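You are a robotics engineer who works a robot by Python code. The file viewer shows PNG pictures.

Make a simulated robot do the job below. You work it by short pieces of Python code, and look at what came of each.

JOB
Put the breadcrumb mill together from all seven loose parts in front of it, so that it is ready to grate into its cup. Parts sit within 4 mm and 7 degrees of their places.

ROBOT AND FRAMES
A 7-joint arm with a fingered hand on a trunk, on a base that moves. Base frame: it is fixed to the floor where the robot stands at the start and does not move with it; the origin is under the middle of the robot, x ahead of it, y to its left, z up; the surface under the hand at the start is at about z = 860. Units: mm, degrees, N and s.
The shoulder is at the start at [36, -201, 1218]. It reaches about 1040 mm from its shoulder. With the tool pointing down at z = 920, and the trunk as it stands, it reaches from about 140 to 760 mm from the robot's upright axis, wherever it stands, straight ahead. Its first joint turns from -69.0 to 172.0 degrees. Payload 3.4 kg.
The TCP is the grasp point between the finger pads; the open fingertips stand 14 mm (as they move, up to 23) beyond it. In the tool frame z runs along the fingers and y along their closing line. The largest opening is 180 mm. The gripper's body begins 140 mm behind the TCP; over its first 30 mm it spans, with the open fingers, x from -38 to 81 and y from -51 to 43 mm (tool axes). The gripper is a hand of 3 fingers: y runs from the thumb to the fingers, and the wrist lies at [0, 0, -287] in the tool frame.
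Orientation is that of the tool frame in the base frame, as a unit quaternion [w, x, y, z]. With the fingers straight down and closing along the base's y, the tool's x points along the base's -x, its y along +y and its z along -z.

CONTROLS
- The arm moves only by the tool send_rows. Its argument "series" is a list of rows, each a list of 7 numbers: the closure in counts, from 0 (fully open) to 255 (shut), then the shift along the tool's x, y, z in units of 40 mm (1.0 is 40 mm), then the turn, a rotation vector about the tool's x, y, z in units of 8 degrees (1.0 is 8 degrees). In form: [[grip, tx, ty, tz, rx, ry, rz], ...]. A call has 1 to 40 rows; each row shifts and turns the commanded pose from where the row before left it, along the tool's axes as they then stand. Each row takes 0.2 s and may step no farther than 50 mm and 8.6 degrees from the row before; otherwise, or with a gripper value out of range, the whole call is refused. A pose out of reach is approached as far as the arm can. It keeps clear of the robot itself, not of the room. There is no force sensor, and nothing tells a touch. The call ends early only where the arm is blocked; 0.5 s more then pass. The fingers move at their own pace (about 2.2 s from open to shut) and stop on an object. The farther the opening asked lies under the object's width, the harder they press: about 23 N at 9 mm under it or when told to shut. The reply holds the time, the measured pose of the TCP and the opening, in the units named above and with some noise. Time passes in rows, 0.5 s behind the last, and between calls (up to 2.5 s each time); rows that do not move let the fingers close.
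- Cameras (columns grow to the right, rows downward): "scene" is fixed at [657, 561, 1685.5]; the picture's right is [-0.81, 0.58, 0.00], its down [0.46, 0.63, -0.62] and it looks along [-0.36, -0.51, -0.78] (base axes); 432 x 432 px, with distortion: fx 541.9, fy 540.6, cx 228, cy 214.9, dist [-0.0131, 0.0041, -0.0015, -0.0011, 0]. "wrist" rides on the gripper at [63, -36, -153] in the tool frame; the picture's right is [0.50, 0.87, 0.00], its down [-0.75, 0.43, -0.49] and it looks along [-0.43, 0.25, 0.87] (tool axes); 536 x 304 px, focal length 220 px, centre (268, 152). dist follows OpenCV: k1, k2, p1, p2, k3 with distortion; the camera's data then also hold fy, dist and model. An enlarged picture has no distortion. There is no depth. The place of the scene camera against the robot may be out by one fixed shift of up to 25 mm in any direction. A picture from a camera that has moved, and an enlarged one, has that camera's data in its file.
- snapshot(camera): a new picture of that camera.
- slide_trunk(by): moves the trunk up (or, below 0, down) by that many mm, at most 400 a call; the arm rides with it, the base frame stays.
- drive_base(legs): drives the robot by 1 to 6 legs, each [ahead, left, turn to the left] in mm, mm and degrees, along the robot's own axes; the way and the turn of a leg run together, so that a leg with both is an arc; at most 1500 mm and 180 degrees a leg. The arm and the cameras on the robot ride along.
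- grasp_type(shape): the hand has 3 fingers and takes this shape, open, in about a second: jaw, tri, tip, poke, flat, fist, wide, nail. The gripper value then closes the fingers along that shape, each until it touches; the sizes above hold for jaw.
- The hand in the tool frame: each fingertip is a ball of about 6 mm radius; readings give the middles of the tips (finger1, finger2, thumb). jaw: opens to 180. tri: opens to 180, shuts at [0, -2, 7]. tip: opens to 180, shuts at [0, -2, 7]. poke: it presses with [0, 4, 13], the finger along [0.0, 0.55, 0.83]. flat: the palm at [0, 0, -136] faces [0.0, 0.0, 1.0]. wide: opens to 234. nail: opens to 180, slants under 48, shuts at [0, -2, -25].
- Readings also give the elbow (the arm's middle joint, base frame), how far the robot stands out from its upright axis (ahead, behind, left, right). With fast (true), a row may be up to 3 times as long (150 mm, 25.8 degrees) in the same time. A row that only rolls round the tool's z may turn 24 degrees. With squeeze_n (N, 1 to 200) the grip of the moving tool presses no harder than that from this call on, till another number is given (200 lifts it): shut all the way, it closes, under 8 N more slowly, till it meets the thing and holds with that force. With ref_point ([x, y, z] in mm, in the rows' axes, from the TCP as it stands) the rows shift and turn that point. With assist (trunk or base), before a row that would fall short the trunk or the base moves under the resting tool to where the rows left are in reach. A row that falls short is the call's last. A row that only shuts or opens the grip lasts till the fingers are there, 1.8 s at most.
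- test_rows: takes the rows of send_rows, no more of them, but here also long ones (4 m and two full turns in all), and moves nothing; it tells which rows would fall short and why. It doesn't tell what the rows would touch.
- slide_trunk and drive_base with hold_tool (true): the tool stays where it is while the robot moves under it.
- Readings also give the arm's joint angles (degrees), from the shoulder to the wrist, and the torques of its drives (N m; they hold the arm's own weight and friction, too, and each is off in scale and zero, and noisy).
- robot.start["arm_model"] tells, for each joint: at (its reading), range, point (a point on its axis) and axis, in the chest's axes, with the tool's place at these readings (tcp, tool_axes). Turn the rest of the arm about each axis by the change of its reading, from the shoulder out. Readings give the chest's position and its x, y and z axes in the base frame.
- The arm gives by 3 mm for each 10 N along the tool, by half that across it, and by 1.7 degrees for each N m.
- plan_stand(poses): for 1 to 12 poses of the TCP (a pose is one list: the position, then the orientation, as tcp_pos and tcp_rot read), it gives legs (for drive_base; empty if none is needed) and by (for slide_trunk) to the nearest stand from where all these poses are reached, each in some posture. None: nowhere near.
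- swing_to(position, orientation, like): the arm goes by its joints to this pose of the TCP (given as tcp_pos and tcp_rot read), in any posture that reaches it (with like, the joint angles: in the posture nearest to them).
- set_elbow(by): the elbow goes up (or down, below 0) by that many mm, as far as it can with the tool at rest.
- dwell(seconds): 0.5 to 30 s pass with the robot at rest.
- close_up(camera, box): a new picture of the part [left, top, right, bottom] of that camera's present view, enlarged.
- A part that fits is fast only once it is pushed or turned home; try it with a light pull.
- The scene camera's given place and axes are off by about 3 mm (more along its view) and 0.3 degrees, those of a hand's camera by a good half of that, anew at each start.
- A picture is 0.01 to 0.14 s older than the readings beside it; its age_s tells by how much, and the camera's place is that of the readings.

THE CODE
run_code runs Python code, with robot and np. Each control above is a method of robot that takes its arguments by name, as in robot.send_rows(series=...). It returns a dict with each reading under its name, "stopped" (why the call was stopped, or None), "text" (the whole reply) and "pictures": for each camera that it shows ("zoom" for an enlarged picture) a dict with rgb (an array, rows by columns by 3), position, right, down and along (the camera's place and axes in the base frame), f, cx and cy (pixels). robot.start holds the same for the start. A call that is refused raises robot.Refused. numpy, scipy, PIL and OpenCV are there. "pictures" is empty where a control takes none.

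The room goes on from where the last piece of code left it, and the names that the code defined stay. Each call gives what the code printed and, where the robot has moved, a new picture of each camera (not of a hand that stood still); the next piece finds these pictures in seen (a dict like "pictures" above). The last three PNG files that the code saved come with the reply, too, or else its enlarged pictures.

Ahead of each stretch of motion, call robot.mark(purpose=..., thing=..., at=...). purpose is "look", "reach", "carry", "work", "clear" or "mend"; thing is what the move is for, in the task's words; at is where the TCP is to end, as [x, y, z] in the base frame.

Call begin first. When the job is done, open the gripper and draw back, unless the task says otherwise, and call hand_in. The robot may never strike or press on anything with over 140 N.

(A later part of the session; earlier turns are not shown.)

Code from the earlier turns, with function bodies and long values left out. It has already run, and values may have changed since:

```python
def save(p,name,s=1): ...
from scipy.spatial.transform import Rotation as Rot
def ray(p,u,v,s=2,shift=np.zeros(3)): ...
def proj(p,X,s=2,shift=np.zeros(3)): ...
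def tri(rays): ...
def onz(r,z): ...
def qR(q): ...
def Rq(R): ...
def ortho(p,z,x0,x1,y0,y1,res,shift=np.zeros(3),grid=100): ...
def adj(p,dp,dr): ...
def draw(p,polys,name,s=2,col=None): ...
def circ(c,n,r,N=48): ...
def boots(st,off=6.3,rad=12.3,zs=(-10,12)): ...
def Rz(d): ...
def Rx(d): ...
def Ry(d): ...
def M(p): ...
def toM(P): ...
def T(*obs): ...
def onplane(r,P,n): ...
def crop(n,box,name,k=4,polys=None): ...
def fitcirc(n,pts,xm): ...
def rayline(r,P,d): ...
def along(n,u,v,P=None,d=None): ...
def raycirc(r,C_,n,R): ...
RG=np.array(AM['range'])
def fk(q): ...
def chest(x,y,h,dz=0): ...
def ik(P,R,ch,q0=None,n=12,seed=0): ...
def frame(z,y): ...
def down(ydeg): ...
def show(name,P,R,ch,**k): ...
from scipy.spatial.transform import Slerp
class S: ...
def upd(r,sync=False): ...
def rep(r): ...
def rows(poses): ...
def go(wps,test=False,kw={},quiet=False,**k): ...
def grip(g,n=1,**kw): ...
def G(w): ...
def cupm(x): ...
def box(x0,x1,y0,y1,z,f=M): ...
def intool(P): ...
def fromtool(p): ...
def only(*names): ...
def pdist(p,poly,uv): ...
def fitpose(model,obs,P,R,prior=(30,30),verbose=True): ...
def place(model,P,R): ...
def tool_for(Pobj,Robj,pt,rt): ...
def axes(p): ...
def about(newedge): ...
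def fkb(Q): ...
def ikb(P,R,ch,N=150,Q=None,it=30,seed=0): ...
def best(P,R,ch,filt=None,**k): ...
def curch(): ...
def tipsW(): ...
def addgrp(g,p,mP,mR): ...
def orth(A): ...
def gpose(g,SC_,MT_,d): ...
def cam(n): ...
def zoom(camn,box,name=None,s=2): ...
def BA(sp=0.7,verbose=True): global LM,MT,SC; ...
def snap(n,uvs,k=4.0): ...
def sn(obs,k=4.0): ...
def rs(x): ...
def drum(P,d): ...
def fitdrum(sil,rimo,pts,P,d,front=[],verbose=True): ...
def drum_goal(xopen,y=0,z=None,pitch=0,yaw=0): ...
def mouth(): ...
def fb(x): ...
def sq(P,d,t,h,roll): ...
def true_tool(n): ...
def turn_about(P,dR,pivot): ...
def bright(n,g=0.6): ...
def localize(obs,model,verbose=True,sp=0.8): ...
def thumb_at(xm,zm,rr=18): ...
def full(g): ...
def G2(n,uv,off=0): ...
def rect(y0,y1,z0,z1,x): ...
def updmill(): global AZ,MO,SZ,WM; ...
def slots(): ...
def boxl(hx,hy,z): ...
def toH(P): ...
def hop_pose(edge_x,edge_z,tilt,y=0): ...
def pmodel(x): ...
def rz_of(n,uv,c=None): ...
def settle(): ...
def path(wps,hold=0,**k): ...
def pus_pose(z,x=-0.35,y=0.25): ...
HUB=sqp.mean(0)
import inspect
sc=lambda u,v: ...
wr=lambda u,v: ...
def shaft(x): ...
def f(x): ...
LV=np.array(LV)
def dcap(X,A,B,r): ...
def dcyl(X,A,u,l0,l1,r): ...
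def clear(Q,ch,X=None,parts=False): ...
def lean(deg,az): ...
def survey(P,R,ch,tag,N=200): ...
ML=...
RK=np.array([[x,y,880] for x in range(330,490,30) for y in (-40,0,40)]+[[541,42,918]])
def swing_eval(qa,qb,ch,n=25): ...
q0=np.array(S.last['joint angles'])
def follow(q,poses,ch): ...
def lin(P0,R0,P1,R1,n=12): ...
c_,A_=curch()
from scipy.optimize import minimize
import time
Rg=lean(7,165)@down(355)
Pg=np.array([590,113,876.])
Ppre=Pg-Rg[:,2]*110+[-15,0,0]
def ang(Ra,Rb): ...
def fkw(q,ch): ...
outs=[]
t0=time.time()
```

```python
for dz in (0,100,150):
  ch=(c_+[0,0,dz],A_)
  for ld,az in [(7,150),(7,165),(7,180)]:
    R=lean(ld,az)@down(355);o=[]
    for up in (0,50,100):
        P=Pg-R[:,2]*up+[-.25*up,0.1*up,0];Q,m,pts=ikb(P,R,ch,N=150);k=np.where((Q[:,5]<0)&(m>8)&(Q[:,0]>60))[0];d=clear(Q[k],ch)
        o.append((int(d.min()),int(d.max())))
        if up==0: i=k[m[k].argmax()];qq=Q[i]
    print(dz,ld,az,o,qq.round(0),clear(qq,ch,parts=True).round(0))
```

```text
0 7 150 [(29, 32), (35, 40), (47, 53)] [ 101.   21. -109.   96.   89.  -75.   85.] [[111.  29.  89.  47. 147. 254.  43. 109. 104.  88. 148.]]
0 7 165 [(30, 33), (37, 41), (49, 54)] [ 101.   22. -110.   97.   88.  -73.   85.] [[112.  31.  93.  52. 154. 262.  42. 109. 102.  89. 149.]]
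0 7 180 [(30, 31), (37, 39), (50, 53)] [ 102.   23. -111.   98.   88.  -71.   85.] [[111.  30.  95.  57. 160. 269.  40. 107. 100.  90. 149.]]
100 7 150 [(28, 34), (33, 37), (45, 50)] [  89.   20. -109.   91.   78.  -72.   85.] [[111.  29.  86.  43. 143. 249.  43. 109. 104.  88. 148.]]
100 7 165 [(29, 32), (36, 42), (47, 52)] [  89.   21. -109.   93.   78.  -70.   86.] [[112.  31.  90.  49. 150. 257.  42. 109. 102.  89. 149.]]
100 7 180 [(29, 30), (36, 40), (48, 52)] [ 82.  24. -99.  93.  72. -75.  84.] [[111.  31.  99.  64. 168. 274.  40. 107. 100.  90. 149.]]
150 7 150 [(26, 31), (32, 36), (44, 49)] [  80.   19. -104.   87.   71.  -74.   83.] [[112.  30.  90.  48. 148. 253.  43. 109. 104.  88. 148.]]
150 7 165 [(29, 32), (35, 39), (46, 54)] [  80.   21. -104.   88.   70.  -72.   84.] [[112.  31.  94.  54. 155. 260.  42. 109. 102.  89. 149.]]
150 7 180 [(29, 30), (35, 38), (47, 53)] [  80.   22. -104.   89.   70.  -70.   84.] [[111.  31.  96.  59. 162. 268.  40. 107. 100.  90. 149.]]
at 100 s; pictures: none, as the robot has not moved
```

```python
robot.mark(purpose='clear',thing='pusher',at=[419,258,1290])
r=robot.slide_trunk(by=140);upd(r,True);rep(r);print(r['text'])
ch=curch();q0=np.array(r['joint angles'])
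Rg=lean(7,165)@down(355);Pg=np.array([590,113,876.]);Ppre=Pg-Rg[:,2]*70+[-15,7,0]
Q,m,pts=ikb(Ppre,Rg,ch,N=200);k=np.where((Q[:,5]<0))[0];print(Q[k[np.argsort(Q[k,2])]].round(0)[::4])
```

```text
t 102.2 stop None tcp [418.5, 258.3, 1290.0] err [0. 0. 0.] [0. 0. 0.] w 46.8 
  tips [[25.5, 15.2, 6.9], [-25.9, 15.0, 7.0], [-0.3, -29.0, 6.8]] 
  q [113.2, 3.7, -89.5, 69.7, -68.6, 102.0, 40.0] elb [352.1, -73.0, 1505.2] tq [22.33, 2.35, 8.12, -2.95, 0.71, 0.16, -0.04]
time: 102.2
tcp_pos: [418.5, 258.3, 1290.0]
tcp_rot: [0.021, 0.88, -0.475, -0.001]
width: 46.8
shape: jaw
fingertips: [[25.5, 15.2, 6.9], [-25.9, 15.0, 7.0], [-0.3, -29.0, 6.8]]
joint angles: [113.2, 3.7, -89.5, 69.7, -68.6, 102.0, 40.0]
joint torques: [22.33, 2.35, 8.12, -2.95, 0.71, 0.16, -0.04]
elbow: [352.1, -73.0, 1505.2]
trunk travel left (down, up): [-461.0, 81.0]
robot x, y, heading: [-38.8, 88.7, 5.5]
stands out: [589.0, 276.0, 245.0, 272.0]
chest position: [-33.8, 84.8, 1354.8]
chest axes: [[0.9958, 0.0914, -0.0065], [-0.0914, 0.9958, 0.0016], [0.0067, -0.001, 1.0]]
[[ 115.   -0. -147.   94.  114.  -38.   82.]
 [ 105.   12. -130.   95.   95.  -54.   89.]
 [  90.   20. -110.   95.   81.  -71.   88.]
 [  79.   22.  -95.   95.   72.  -82.   85.]
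 [  56.   16.  -64.   93.   50. -103.   73.]
 [  49.   10.  -53.   91.   39. -110.   66.]
 [  35.  -23.  -13.   80.  -17. -113.   26.]]
at 102 s; pictures: scene, wrist
```

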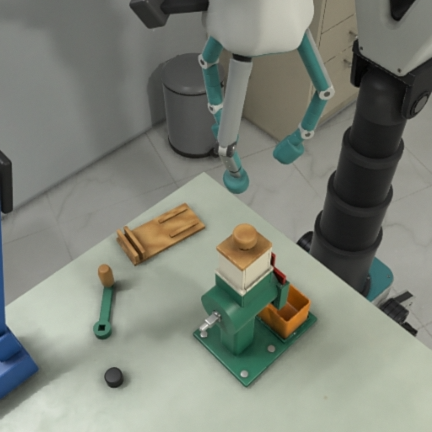

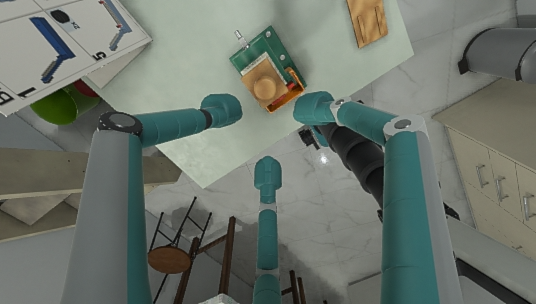

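```python
from scipy.interpolate import CubicSpline
Q,m,pts=ikb(Ppre,Rg,ch,Q=[95,18,-116,95,85,-66,88]);qf=Q[0];print(qf)
X=np.r_[LV,ML,RK]
def jpath(x,n=31):
    qm=np.r_[x[:4],x[4],0,x[5]]
    return CubicSpline([0,x[6],1],[q0,qm,qf],bc_type='natural')(np.linspace(0,1,n))
def ev(x):
    Q=jpath(x,21);c,A=ch;p,r,pts,axs=fkb(Q);p=p@A.T+c;r=A@r
    cl=np.minimum(clear(Q,ch,X),dcap(X,p+r[:,:,2]*5,p-r[:,:,2]*75,45))
    L=np.linalg.norm(np.diff(p,axis=0),axis=1).sum();Aa=np.degrees(Rot.from_matrix(r[1:]@r[:-1].transpose(0,2,1)).magnitude()).sum()
    mg=np.minimum(Q-RG[:,0],RG[:,1]-Q).min()
    return L,Aa,cl[:-4].min(),mg,cl.round(0),p
def cost(x):
    L,Aa,cl,mg,_,_=ev(x);return L+3*Aa+20*max(0,65-cl)+20*max(0,14-mg)+5*max(0,abs(x[4])-12)+5*max(0,-x[2]-118)
x0=np.array([105,50,-112,125,0,100,.55])
s=minimize(cost,x0,method='Nelder-Mead',options=dict(maxfev=900,adaptive=True,initial_simplex=x0+np.r_[np.zeros((1,7)),np.diag([10,10,10,8,10,20,.08])]))
e=ev(s.x);print(s.x.round(2),e[:5]);print(e[5][::2].round(0));print(jpath(s.x,11).round(0))
XF=s.x
```

```text
[  94.92   18.65 -116.27   95.38   84.76  -65.87   88.59]
[  90.89   52.13 -105.38  125.77    5.37  116.97    0.62] (np.float64(750.9284791030565), np.float64(271.5938688663655), np.float64(51.447189627120295), np.float64(13.0), array([ 85.,  64.,  53.,  55.,  69.,  87., 105., 122., 128., 129., 120., 102.,  81.,  68.,  52.,  51.,  53.,  53.,  52.,  46.,  40.]))
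[[ 415.  259. 1290.]
 [ 384.  252. 1251.]
 [ 338.  247. 1240.]
 [ 303.  249. 1257.]
 [ 303.  254. 1288.]
 [ 349.  256. 1305.]
 [ 433.  251. 1281.]
 [ 526.  235. 1204.]
 [ 590.  204. 1095.]
 [ 604.  162.  996.]
 [ 567.  122.  946.]]
[[ 113.    4.  -90.   70.  -69.  102.   40.]
 [ 108.   17.  -92.   84.  -59.   86.   58.]
 [ 103.   29.  -95.   97.  -49.   69.   76.]
 [  99.   39.  -97.  109.  -39.   53.   91.]
 [  95.   47. -100.  118.  -27.   36.  104.]
 [  93.   52. -102.  124.  -13.   20.  113.]
 [  91.   52. -105.  126.    3.    3.  117.]
 [  91.   49. -108.  123.   21.  -14.  115.]
 [  92.   41. -111.  116.   41.  -31.  109.]
 [  93.   30. -113.  106.   63.  -49.  100.]
 [  95.   19. -116.   95.   85.  -66.   89.]]
at 102 s; pictures: none, as the robot has not moved
```

```python
def resample(Ps,Rs,g0,g1,v=42,w=8.0,ease=True):
    d=np.maximum(np.linalg.norm(np.diff(Ps,axis=0),axis=1)/v,np.degrees(Rot.from_matrix(Rs[1:]@Rs[:-1].transpose(0,2,1)).magnitude())/w)
    ts=np.r_[0,np.cumsum(np.maximum(d,1e-5))];Tt=ts[-1];ra=1.5 if ease else 0
    n=int(np.ceil(Tt+ra));tt=np.arange(1,n+1)*(Tt+ra)/n
    u=np.where(tt<ra,tt**2/(2*ra),np.where(tt>Tt,Tt-(Tt+ra-tt)**2/(2*ra),tt-ra/2)) if ease else tt
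    u=np.clip(u,0,Tt);sl=Slerp(ts,Rot.from_matrix(Rs))
    return [(np.array([np.interp(x,ts,Ps[:,i]) for i in range(3)]),sl(x).as_matrix(),g0+(g1-g0)*x/Tt) for x in u]
Q=jpath(XF,101);c,A=ch;p,r,pts,axs=fkb(Q);p=p@A.T+c;r=A@r
tt=np.linspace(0,1,101)[:,None];p=p+(S.P-p[0])*(1-tt)+(Ppre-p[-1])*tt
dr=Rot.from_matrix(S.R@r[0].T).as_rotvec();r=Rot.from_rotvec(dr*(1-tt)).as_matrix()@r
poses=resample(p,r,S.g,G(48));print(len(poses))
rw=rows(poses);print(robot.test_rows(series=rw)['text'])
for sg in (1,-1):
    print(sg,robot.test_rows(series=rw+[[rw[-1][0],0,0,0,0,0,sg*15]])['text'])
qs=follow(q0,[(a,b) for a,b,_ in poses],ch);print(np.array([x for x in qs if x is not None])[::3].round(0))
```

```text
36
every row is in reach
fingertips at the last pose, as now bent (base frame): [[583.0, 146.0, 940.0], [578.0, 95.0, 941.0], [537.0, 125.0, 935.0]]
1 every row is in reach
fingertips at the last pose, as now bent (base frame): [[578.0, 96.0, 941.0], [536.0, 125.0, 935.0], [583.0, 146.0, 940.0]]
-1 every row is in reach
fingertips at the last pose, as now bent (base frame): [[537.0, 126.0, 935.0], [583.0, 147.0, 940.0], [578.0, 96.0, 941.0]]
[[ 112.    5.  -89.   71.  -68.  101.   42.]
 [ 104.   16.  -86.   83.  -63.   89.   60.]
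 [  97.   26.  -84.   94.  -58.   78.   77.]
 [  90.   34.  -83.  103.  -52.   66.   92.]
 [  85.   41.  -82.  110.  -47.   54.  107.]
 [  80.   46.  -81.  116.  -41.   42.  120.]
 [  78.   50.  -83.  119.  -38.   28.  134.]
 [  81.   52.  -91.  119.  -36.   15.  150.]
 [  96.   49. -111.  115.  -34.    1.  168.]
 [ 111.   36. -136.  109.  -15.   -9.  172.]]
at 102 s; pictures: scene, wrist
```

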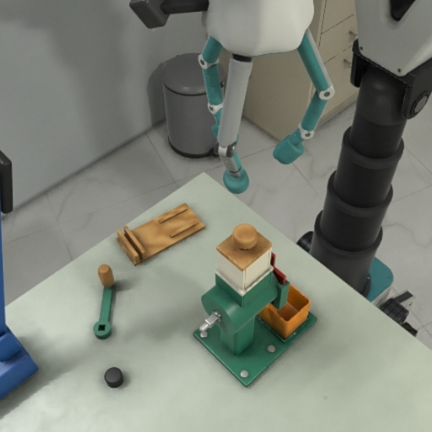

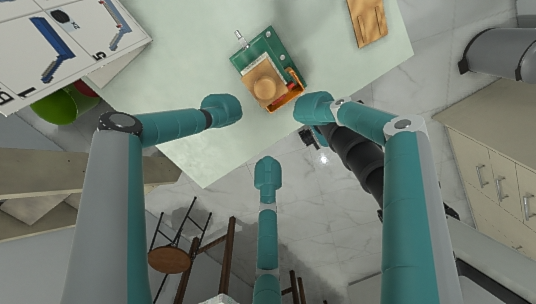

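```python
def probe(rw):
    for sg in (1,-1):
        ex=[[rw[-1][0],0,0,0,0,0,sg*k] for k in (12,6,6,6)][:40-len(rw)]
        print(sg,robot.test_rows(series=rw+ex)['text'].split('fingertips')[0])
probe(rw)
```

```text
1 would fall short: row 38, 39, 40 (row 38: joint 6, 7 at its end (1 is at the shoulder); short by 3.0 mm and 24.0 degrees; another posture of the arm reaches the last pose; with assist the robot looks for a place from which the rows are in reach)

-1 every row is in reach
at 102 s; pictures: scene, wrist
```

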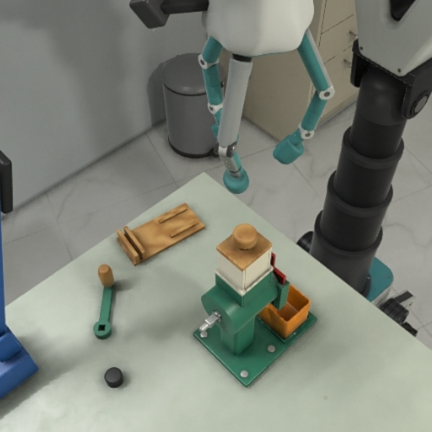

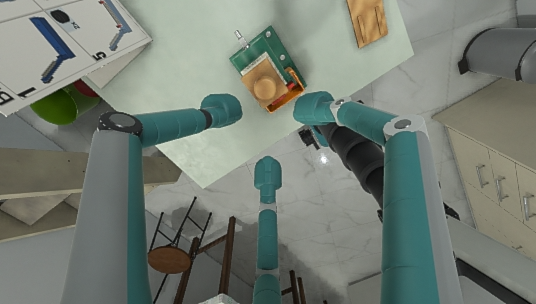

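```python
k=86
Qn,mn,_=ikb(p[k],r[k],ch,N=120);print('nonflip clr',np.sort(clear(Qn[(Qn[:,5]>0)&(Qn[:,0]>60)],ch,X)).round(0)[[0,-1]],p[k].round(0))
pa,ra_=p.copy(),r.copy()
poses=resample(pa[:k+1],ra_[:k+1],S.g,G(48));rw=rows(poses);print(len(rw));probe(rw)
def run(poses,**kw):
    r=robot.send_rows(series=rows(poses),**kw);S.P,S.R,S.g=poses[-1];upd(r);rep(r)
    if r['stopped']: print(r['text']);upd(r,True)
    return r
robot.mark(purpose='reach',thing='crank',at=[590,113,876])
r=run(poses)
q=np.array(r['joint angles']);print(clear(q,curch(),X,parts=True).round(0))
if q[5]<0 and not r['stopped']:
    ps=resample(pa[k:],ra_[k:],S.g,S.g,v=35,w=7);ps+=[ps[-1]]
    r=run(ps);q=np.array(r['joint angles']);print(clear(q,curch(),X,parts=True).round(0))
    zoom('wrist',[134,60,402,212],'w43');zoom('scene',[50,260,170,380],'s43')
```

```text
nonflip clr [20. 30.] [ 606.  179. 1032.]
32
1 would fall short: row 35, 36 (row 35: joint 2, 7 at its end (1 is at the shoulder); short by 2.0 mm and 42.0 degrees; another posture of the arm reaches the last pose; with assist the robot looks for a place from which the rows are in reach)

-1 every row is in reach

t 109.6 stop None tcp [604.4, 178.5, 1033.8] err [-1.5 -0.6  2.3] [ 0.08  0.11 -0.18] w 48.5 
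  tips [[26.3, 14.6, 6.2], [-25.9, 15.0, 7.0], [1.0, -29.4, 6.9]] 
  q [107.8, 27.9, -133.5, 110.4, 48.4, -27.2, 121.3] elb [355.1, -240.4, 1442.7] tq [22.29, -2.24, 7.95, -1.22, -0.68, 0.22, 0.06]
[[132.  59. 140. 150. 255. 369.  55.  64.  78.  57.  72.]]
t 111.6 stop None tcp [565.0, 120.0, 946.0] err [-1.8 -2.2  0.5] [ 0.08  0.18 -0.36] w 48.5 
  tips [[26.3, 14.6, 6.2], [-25.9, 15.0, 7.0], [1.0, -29.4, 6.9]] 
  q [102.5, 14.7, -126.1, 96.5, 91.5, -57.6, 90.1] elb [379.1, -149.2, 1416.1] tq [23.56, -1.27, 7.5, -2.77, -0.63, -0.02, 0.03]
[[ 85.  43.  93.  71. 176. 285.  52.  37. 111.  94.  90.]]
at 112 s; pictures: scene, wrist, z_w43.png, z_s43.png
```

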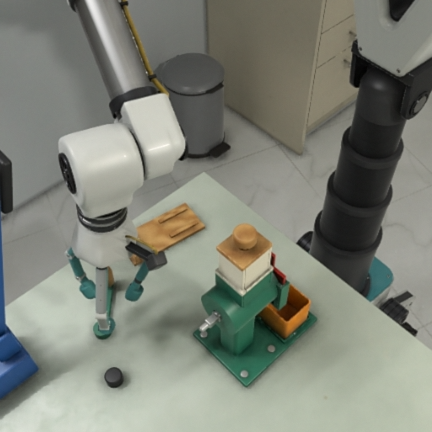

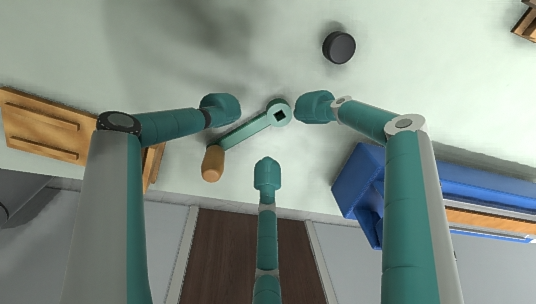

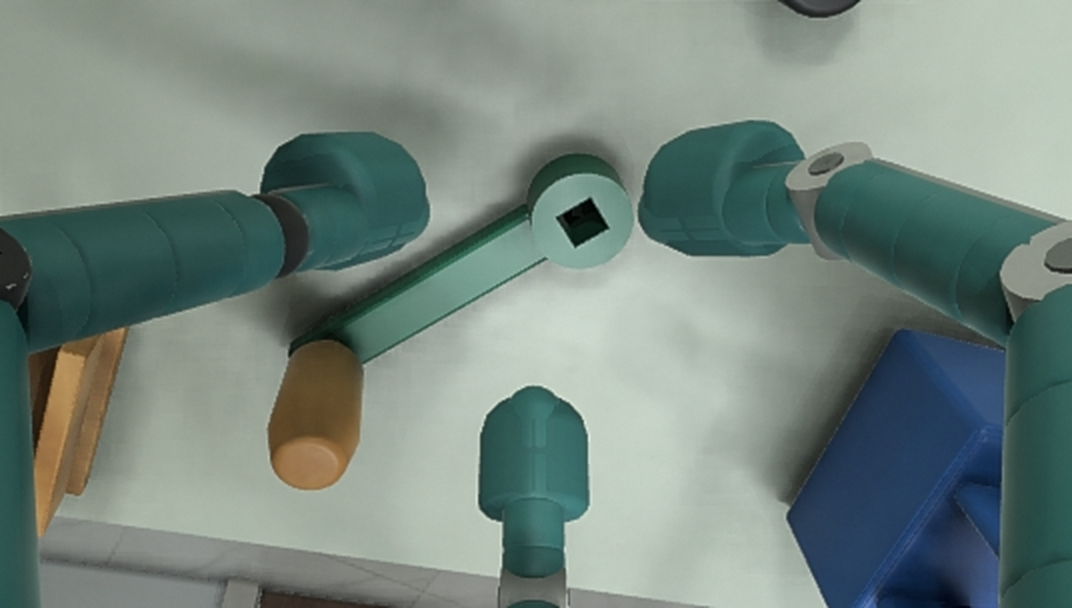

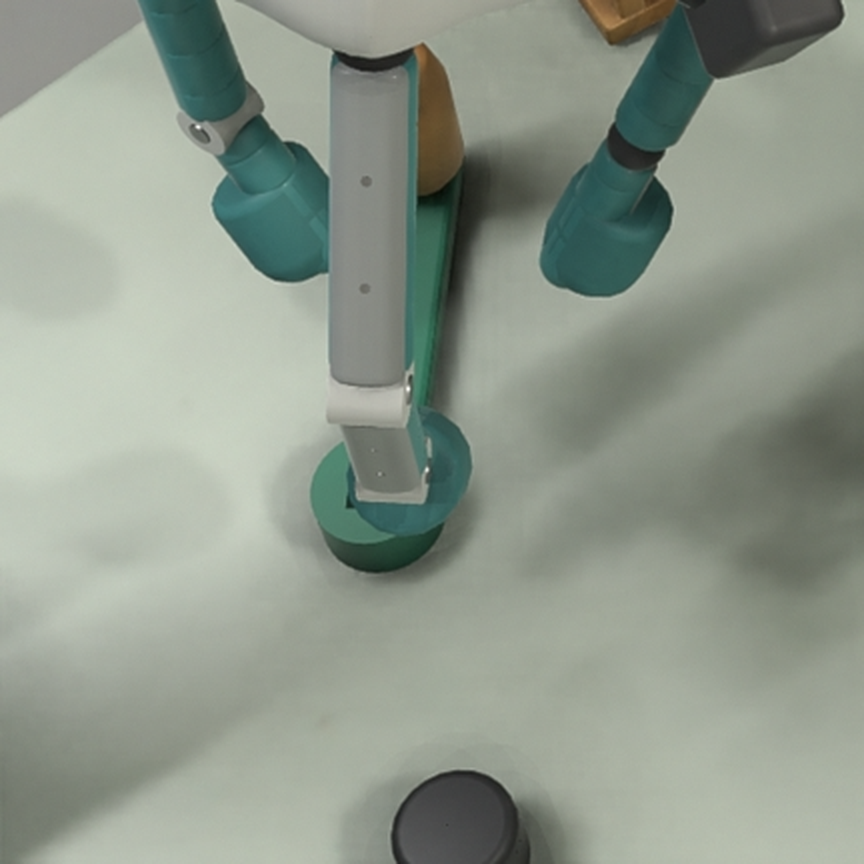

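```python
zoom('wrist',[244,90,324,135],'w43h');zoom('wrist',[295,20,385,71],'w43c')
def sq(h,z): return np.array([[h,h,z],[-h,h,z],[-h,-h,z],[h,-h,z],[h,h,z]],float)
ez=np.array([0,0,1.])
CK=dict(top=circ(np.zeros(3),ez,14),bot=circ(np.array([0,0,-14.]),ez,14),hole=sq(5.5,0),kn=np.array([[86,0,43.]]),aL=np.array([[12,7,-6],[86,7,-6.]]),aR=np.array([[12,-7,-6],[86,-7,-6.]]),hc=np.zeros((1,3)))
for i in range(4): CK['h%d'%i]=CK['hole'][i:i+1]
Pc,Rc=np.array(HUB,float),Rz(-124.8)
draw(cam('w43h'),place(CK,Pc,Rc),'o1.png');draw(cam('w43'),place(CK,Pc,Rc),'o2.png')
draw(cam('w43c'),[circ(np.array([612.5,195.7,z]),ez,14) for z in (861,879)],'o3.png')
```

```text
at 112 s; pictures: o1.png, o2.png, o3.png
```

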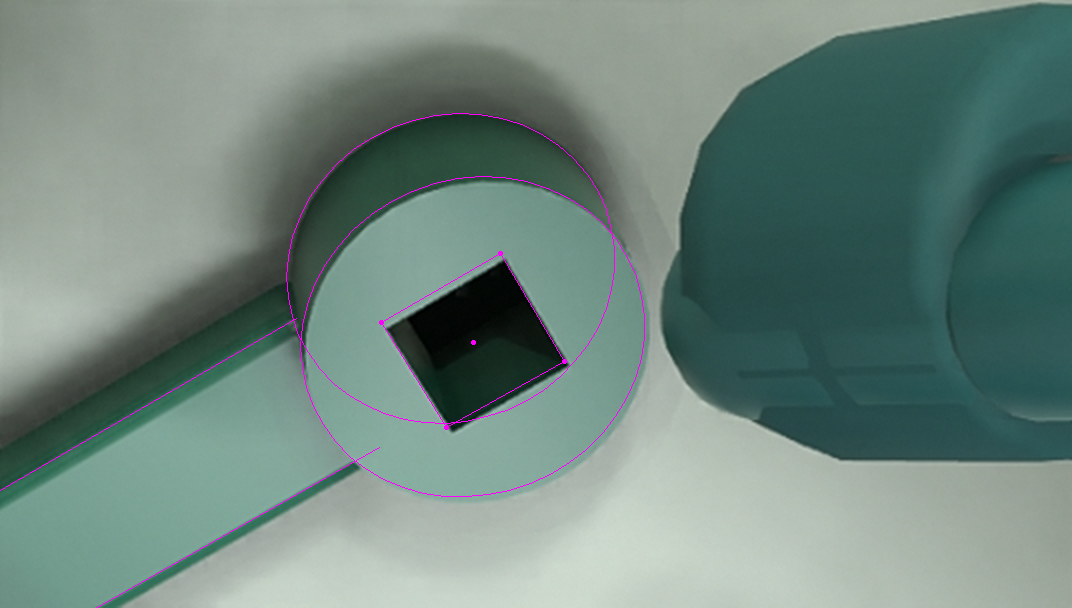

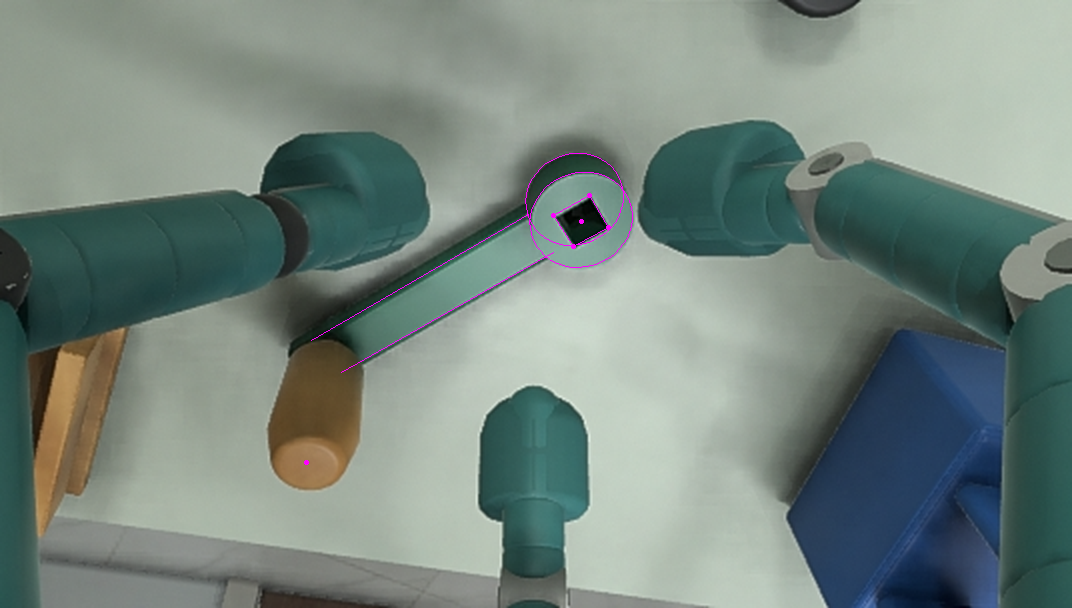

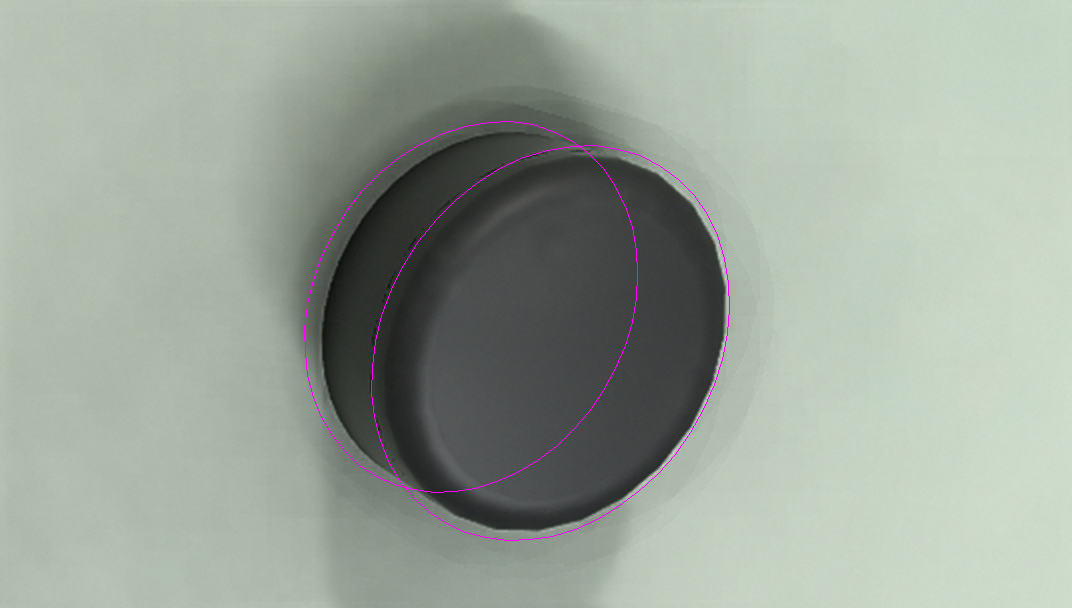

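```python
Pg=np.array([590.3,113.1,871.0])-7*Rg[:,2];print(Pg)
r=go([(Pg+[-2,0.5,24],Rg,G(44),25),(Pg+[0,0,2.0],Rg,G(40),12)],blend=.6,hold=2)
print(clear(np.array(r['joint angles']),curch(),X,parts=True).round(0))
zoom('wrist',[193,85,343,170],'w44');zoom('scene',[67,290,137,360],'s44')
print(fromtool(np.array(r['fingertips'])).round(1))
draw(cam('w44'),place(CK,Pc,Rc)+[x[None] for x in fromtool(np.array(r['fingertips']))],'o1.png')
draw(cam('s44'),place(CK,Pc,Rc)+[x[None] for x in fromtool(np.array(r['fingertips']))],'o2.png')
```

```text
[589.48 113.32 877.95]
t 113.2 stop None tcp [587.2, 113.4, 880.0] err [-2.3  0.1  0.1] [-0.08  0.18 -0.37] w 40.7 
  tips [[22.6, 12.7, 6.1], [-22.6, 12.5, 6.6], [0.0, -27.0, 6.8]] 
  q [94.7, 13.0, -127.3, 87.7, 88.2, -54.7, 86.7] elb [383.9, -140.2, 1367.2] tq [24.27, -0.84, 6.75, -2.15, -0.78, 0.11, 0.0]
[[ 52.  33.  62.  39. 143. 251.  45.  57. 105.  69.  82.]]
[[602.6 134.5 874.9]
 [598.2  89.5 875.4]
 [561.3 115.6 870.1]]
at 113 s; pictures: scene, wrist, z_s44.png, o1.png, o2.png
```

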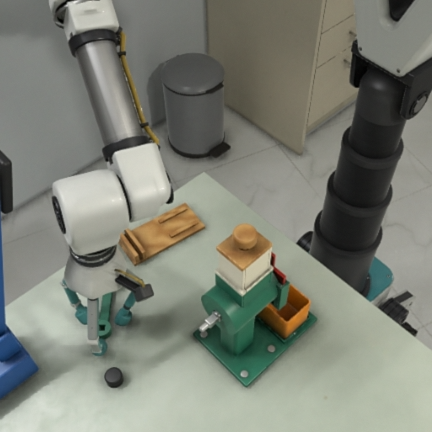

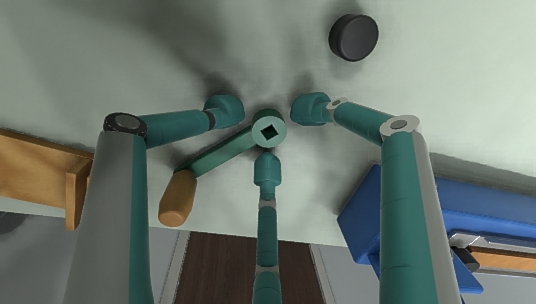

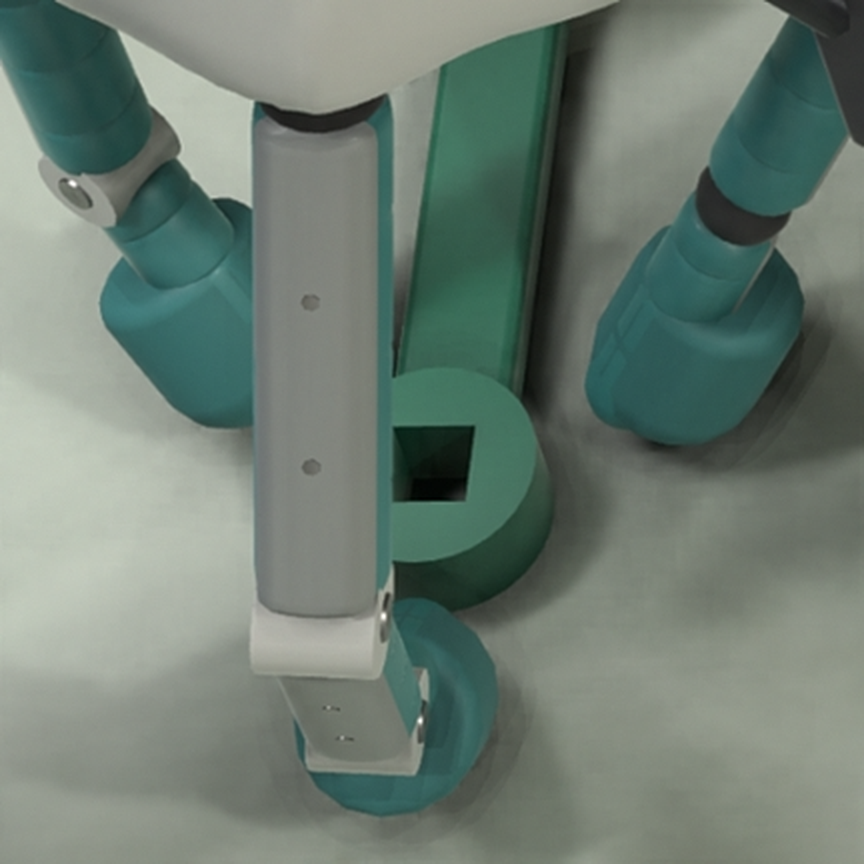

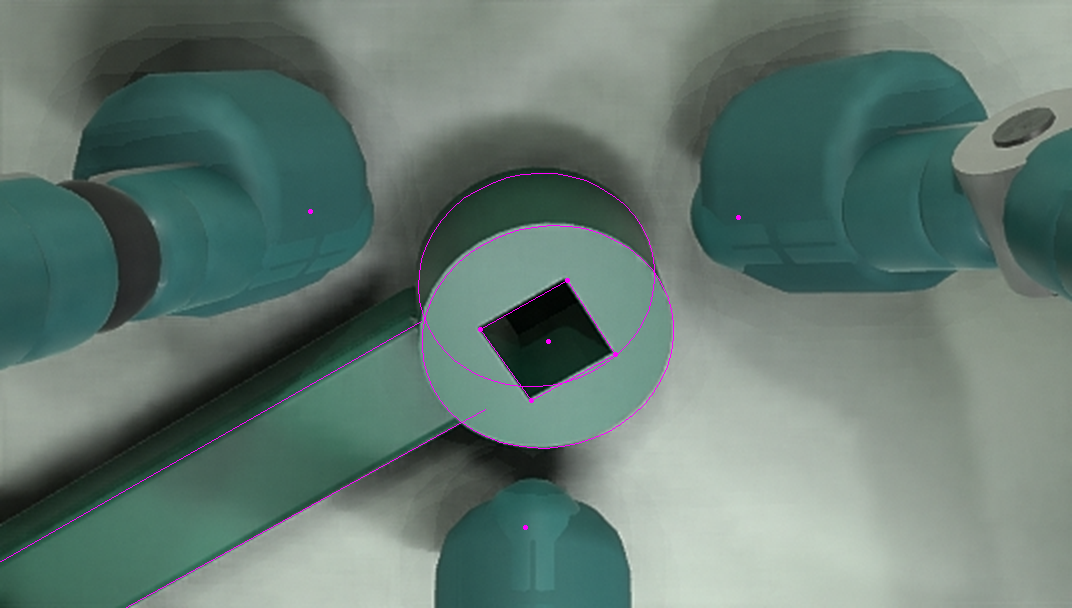

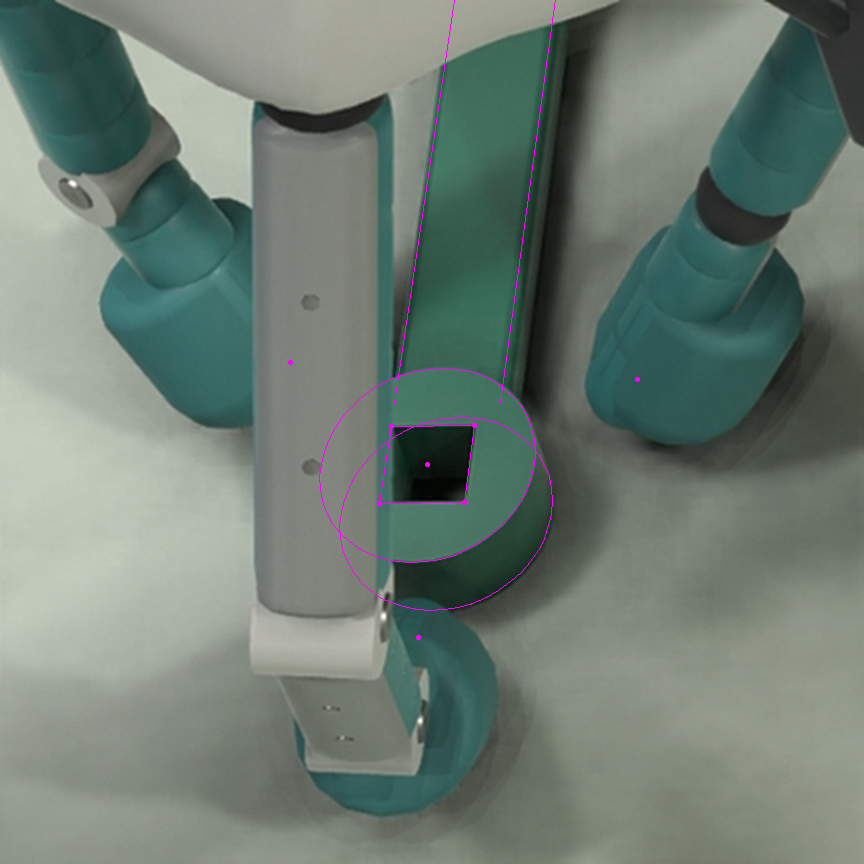

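```python
r=go([(S.P+[1.8,0,-2.8],None,G(36),3)],ease=False,hold=0)
r=grip(255,kw=None) if False else grip(255,squeeze_n=200)
print(fromtool(np.array(r['fingertips'])).round(1))
zoom('wrist',[193,85,343,170],'w45');draw(cam('w45'),place(CK,Pc,Rc)+[x[None] for x in fromtool(np.array(r['fingertips']))],'o1.png');only('o1.png')
```

```text
t 114.2 stop None tcp [588.8, 114.4, 876.7] err [-2.5  1.1 -0.4] [ 0.08  0.02 -0.36] w 36.6 
  tips [[21.4, 11.8, 7.5], [-21.2, 11.7, 6.3], [-0.4, -24.2, 7.0]] 
  q [94.2, 12.8, -127.3, 87.1, 88.2, -54.6, 86.4] elb [384.8, -136.2, 1361.8] tq [24.71, -1.56, 6.85, -2.07, -0.78, 0.02, 0.12]
t 115.3 stop None tcp [588.6, 114.4, 876.4] err [-2.7  1.1 -0.7] [ 0.    0.1  -0.36] w 23.9 
  tips [[15.2, 9.0, 7.9], [-15.0, 9.5, 7.1], [0.2, -16.6, 5.7]] 
  q [94.2, 12.8, -127.3, 87.1, 88.2, -54.6, 86.4] elb [384.8, -136.2, 1361.8] tq [25.07, -1.0, 6.9, -2.03, -0.89, 0.11, 0.02]
[[599.9 128.4 869.3]
 [597.4  98.4 870.8]
 [572.9 115.9 868.8]]
at 115 s; pictures: scene, wrist, z_w45.png, o1.png
```

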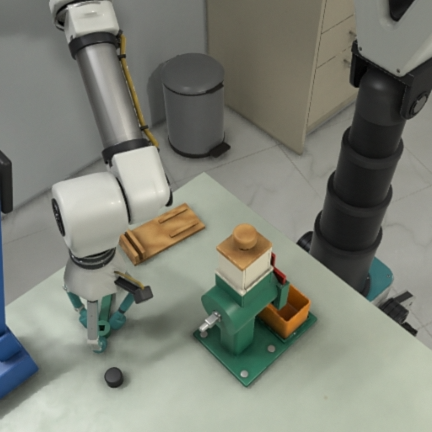

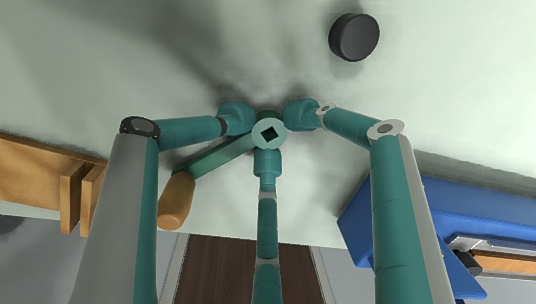

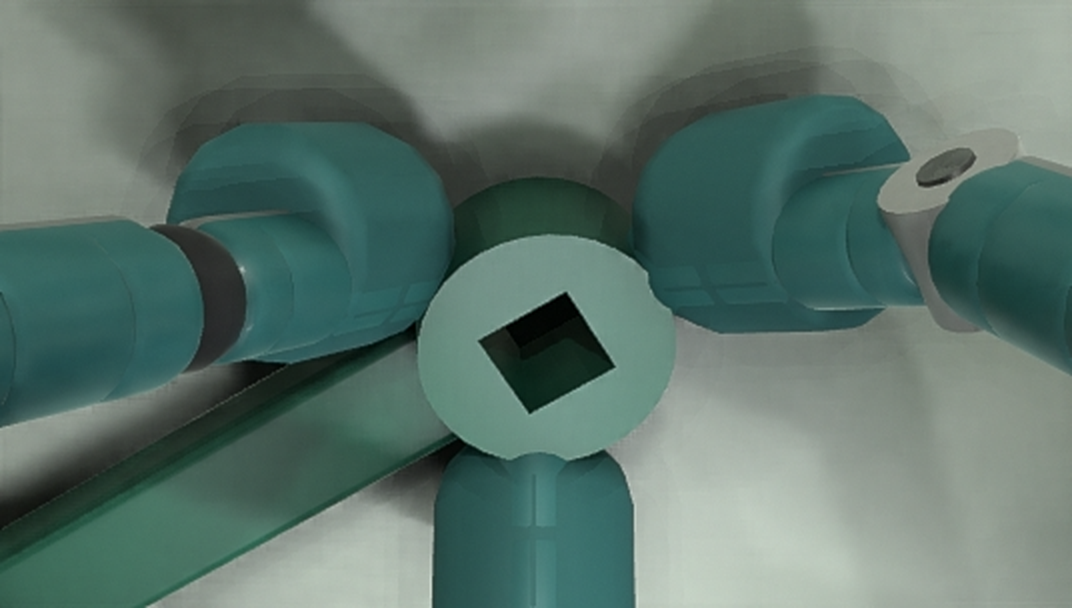

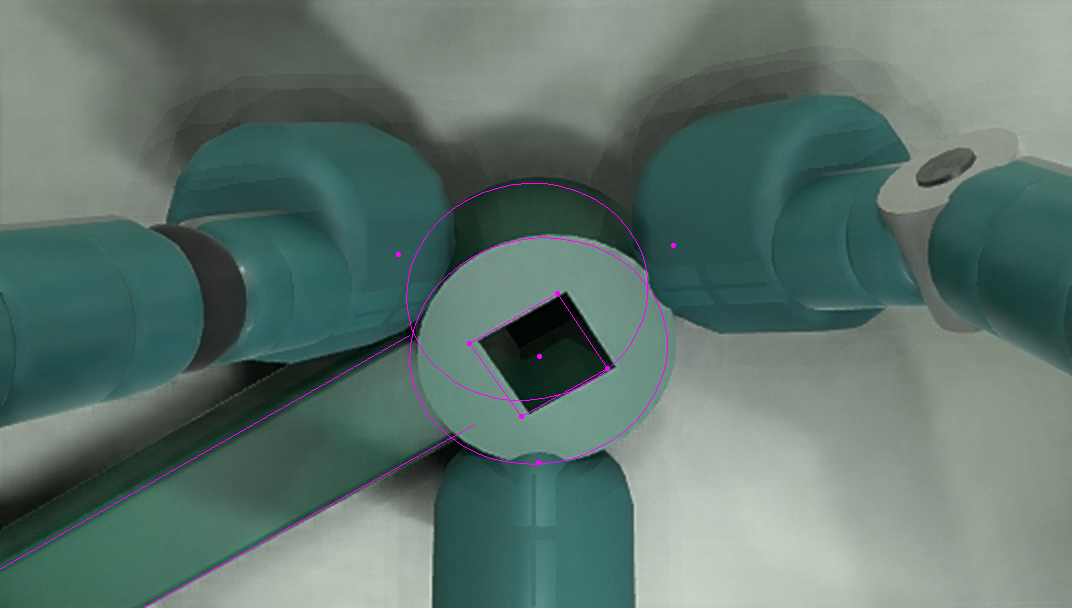

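```python
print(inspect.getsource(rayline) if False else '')
def legs_path(st,legs,n=8):
    x,y,h=st;out=[]
    for a,l,t in legs:
        for i in range(n*4):
            hm=np.radians(h+t/(8*n));x+=(a*np.cos(hm)-l*np.sin(hm))/(4*n);y+=(a*np.sin(hm)+l*np.cos(hm))/(4*n);h+=t/(4*n)
            if i%4==3: out.append((x,y,h))
    return np.array(out)
def movech(ch,s0,s1):
    c,A=ch;R=Rz(s1[2]-s0[2]);return R@(c-[s0[0],s0[1],0])+[s1[0],s1[1],0],R@A
def footclear(s,pt):
    v=np.abs((Rz(s[2]).T@np.array([pt[0]-s[0],pt[1]-s[1],0]))[:2])-[280,235];return np.linalg.norm(np.maximum(v,0))+min(v.max(),0)
ch=curch();q0=np.array(S.last['joint angles']);s0=S.last['robot x, y, heading']
PT_=np.array([545,170,1215.]);RT_=S.R
lift=[(S.P+[-3,1,25],None,None,14),(S.P+[-32,18,110],None,None,40),(PT_,None,None,42)]
ps=path(lift,blend=1.0);qs=np.array(follow(q0,[(a,b) for a,b,_ in ps],ch));print(clear(qs,ch,X).round(0),qs[-1].round(0))
legs=[[-75,-150,0],[0,-615,92.5],[35,-290,0]]
sp=legs_path(s0,legs)
for s_ in sp:
    c2=movech(ch,s0,s_);P,R=fkw(qs[-1],c2)
    print(s_.round(0),'foot',[int(footclear(s_,p_)) for p_ in [(275,-43),(258,89)]],'tcp',P.round(0),'clr',clear(qs[-1],c2,X).round(0))
only('z_w_legs.png','z_s_floor.png')
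```

```text
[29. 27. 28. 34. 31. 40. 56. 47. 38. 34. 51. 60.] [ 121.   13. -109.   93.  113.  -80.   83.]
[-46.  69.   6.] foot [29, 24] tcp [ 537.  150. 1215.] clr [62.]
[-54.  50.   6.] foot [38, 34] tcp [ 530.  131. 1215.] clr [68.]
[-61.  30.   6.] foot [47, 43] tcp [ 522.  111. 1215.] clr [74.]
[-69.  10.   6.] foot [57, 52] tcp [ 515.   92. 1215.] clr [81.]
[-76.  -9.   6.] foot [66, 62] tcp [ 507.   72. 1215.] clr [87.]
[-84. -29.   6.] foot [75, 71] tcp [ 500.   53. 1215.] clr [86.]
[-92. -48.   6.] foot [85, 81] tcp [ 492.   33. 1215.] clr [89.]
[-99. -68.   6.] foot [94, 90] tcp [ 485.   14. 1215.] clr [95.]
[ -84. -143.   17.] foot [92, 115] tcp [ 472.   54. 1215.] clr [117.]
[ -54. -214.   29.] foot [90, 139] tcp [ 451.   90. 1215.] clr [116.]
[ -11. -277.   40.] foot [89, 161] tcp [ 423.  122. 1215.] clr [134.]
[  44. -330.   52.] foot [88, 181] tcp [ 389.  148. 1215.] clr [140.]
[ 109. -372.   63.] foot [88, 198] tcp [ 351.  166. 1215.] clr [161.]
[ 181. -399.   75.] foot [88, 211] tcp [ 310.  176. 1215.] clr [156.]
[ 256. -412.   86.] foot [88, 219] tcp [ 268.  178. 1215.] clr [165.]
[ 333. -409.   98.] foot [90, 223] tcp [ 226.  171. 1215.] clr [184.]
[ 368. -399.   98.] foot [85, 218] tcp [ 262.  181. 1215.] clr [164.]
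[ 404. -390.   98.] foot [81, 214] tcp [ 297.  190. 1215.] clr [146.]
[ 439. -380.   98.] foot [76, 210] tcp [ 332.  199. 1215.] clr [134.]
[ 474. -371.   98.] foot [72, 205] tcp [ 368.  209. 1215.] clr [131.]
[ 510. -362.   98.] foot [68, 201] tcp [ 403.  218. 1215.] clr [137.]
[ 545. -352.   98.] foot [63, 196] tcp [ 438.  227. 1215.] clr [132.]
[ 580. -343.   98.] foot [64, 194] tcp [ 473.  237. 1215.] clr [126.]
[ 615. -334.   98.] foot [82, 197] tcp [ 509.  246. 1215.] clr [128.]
at 115 s; pictures: z_w_legs.png, z_s_floor.png
```

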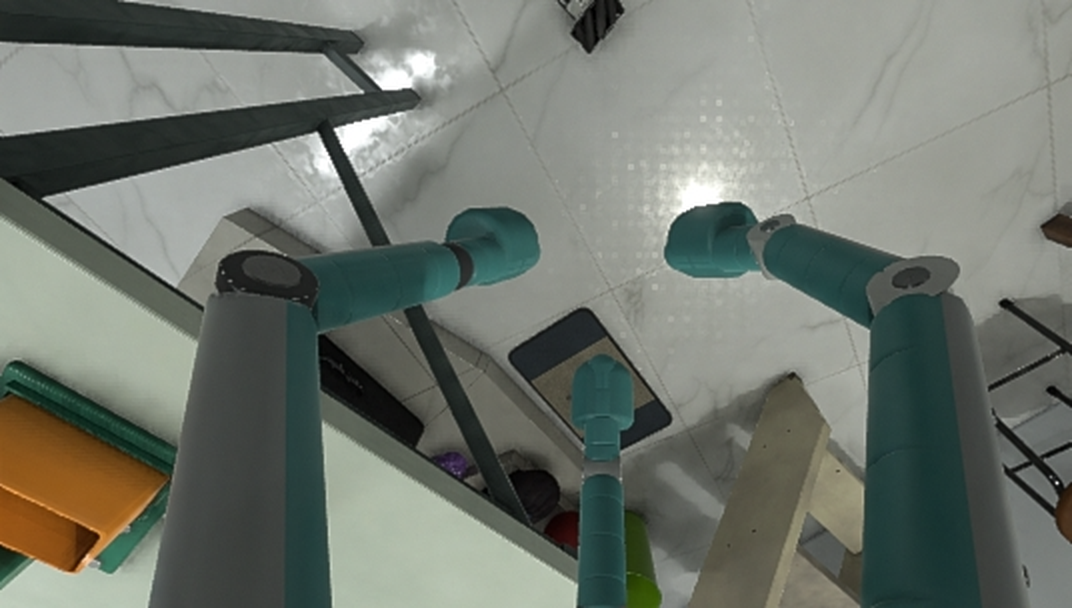

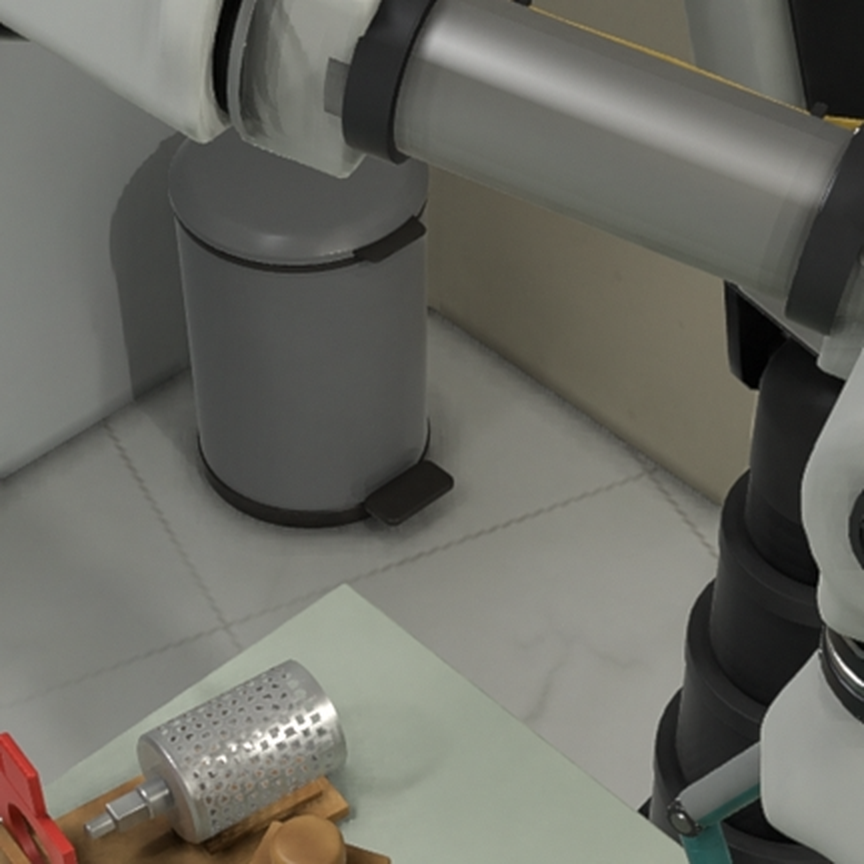

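```python
PT_=np.array([535,150,1235.])
lift=[(S.P+[-3,1,25],None,None,14),(S.P+[-40,18,110],None,None,40),(PT_,None,None,42)]
ps=path(lift,blend=1.0);qs=np.array(follow(q0,[(a,b) for a,b,_ in ps],ch));print(clear(qs,ch,LV).round(0),clear(qs,ch,ML).round(0))
robot.mark(purpose='carry',thing='crank',at=[float(v) for v in M([66,0,1010])])
r=go(lift,blend=1.0,hold=1)
zoom('wrist',[193,85,343,170],'w46');zoom('wrist',[140,100,320,240],'w46b');zoom('wrist',[0,0,536,304],'w46f')
```

```text
[29. 27. 30. 38. 46. 60. 59. 52. 42. 45. 68. 78.] [ 52.  57.  52.  41.  26.  41.  73.  81. 104. 134. 158. 168.]
t 118.2 stop None tcp [533.1, 148.8, 1234.5] err [-1.9 -1.2 -0.5] [ 0.15 -0.07 -0.19] w 24.4 
  tips [[15.0, 9.2, 7.3], [-15.0, 9.5, 7.1], [0.2, -16.6, 5.7]] 
  q [122.9, 17.1, -106.8, 96.7, 113.3, -81.8, 84.1] elb [328.4, -165.9, 1551.8] tq [22.86, -0.47, 7.55, -4.92, -0.81, -0.07, -0.05]
at 118 s; pictures: scene, wrist, z_w46.png, z_w46b.png, z_w46f.png
```

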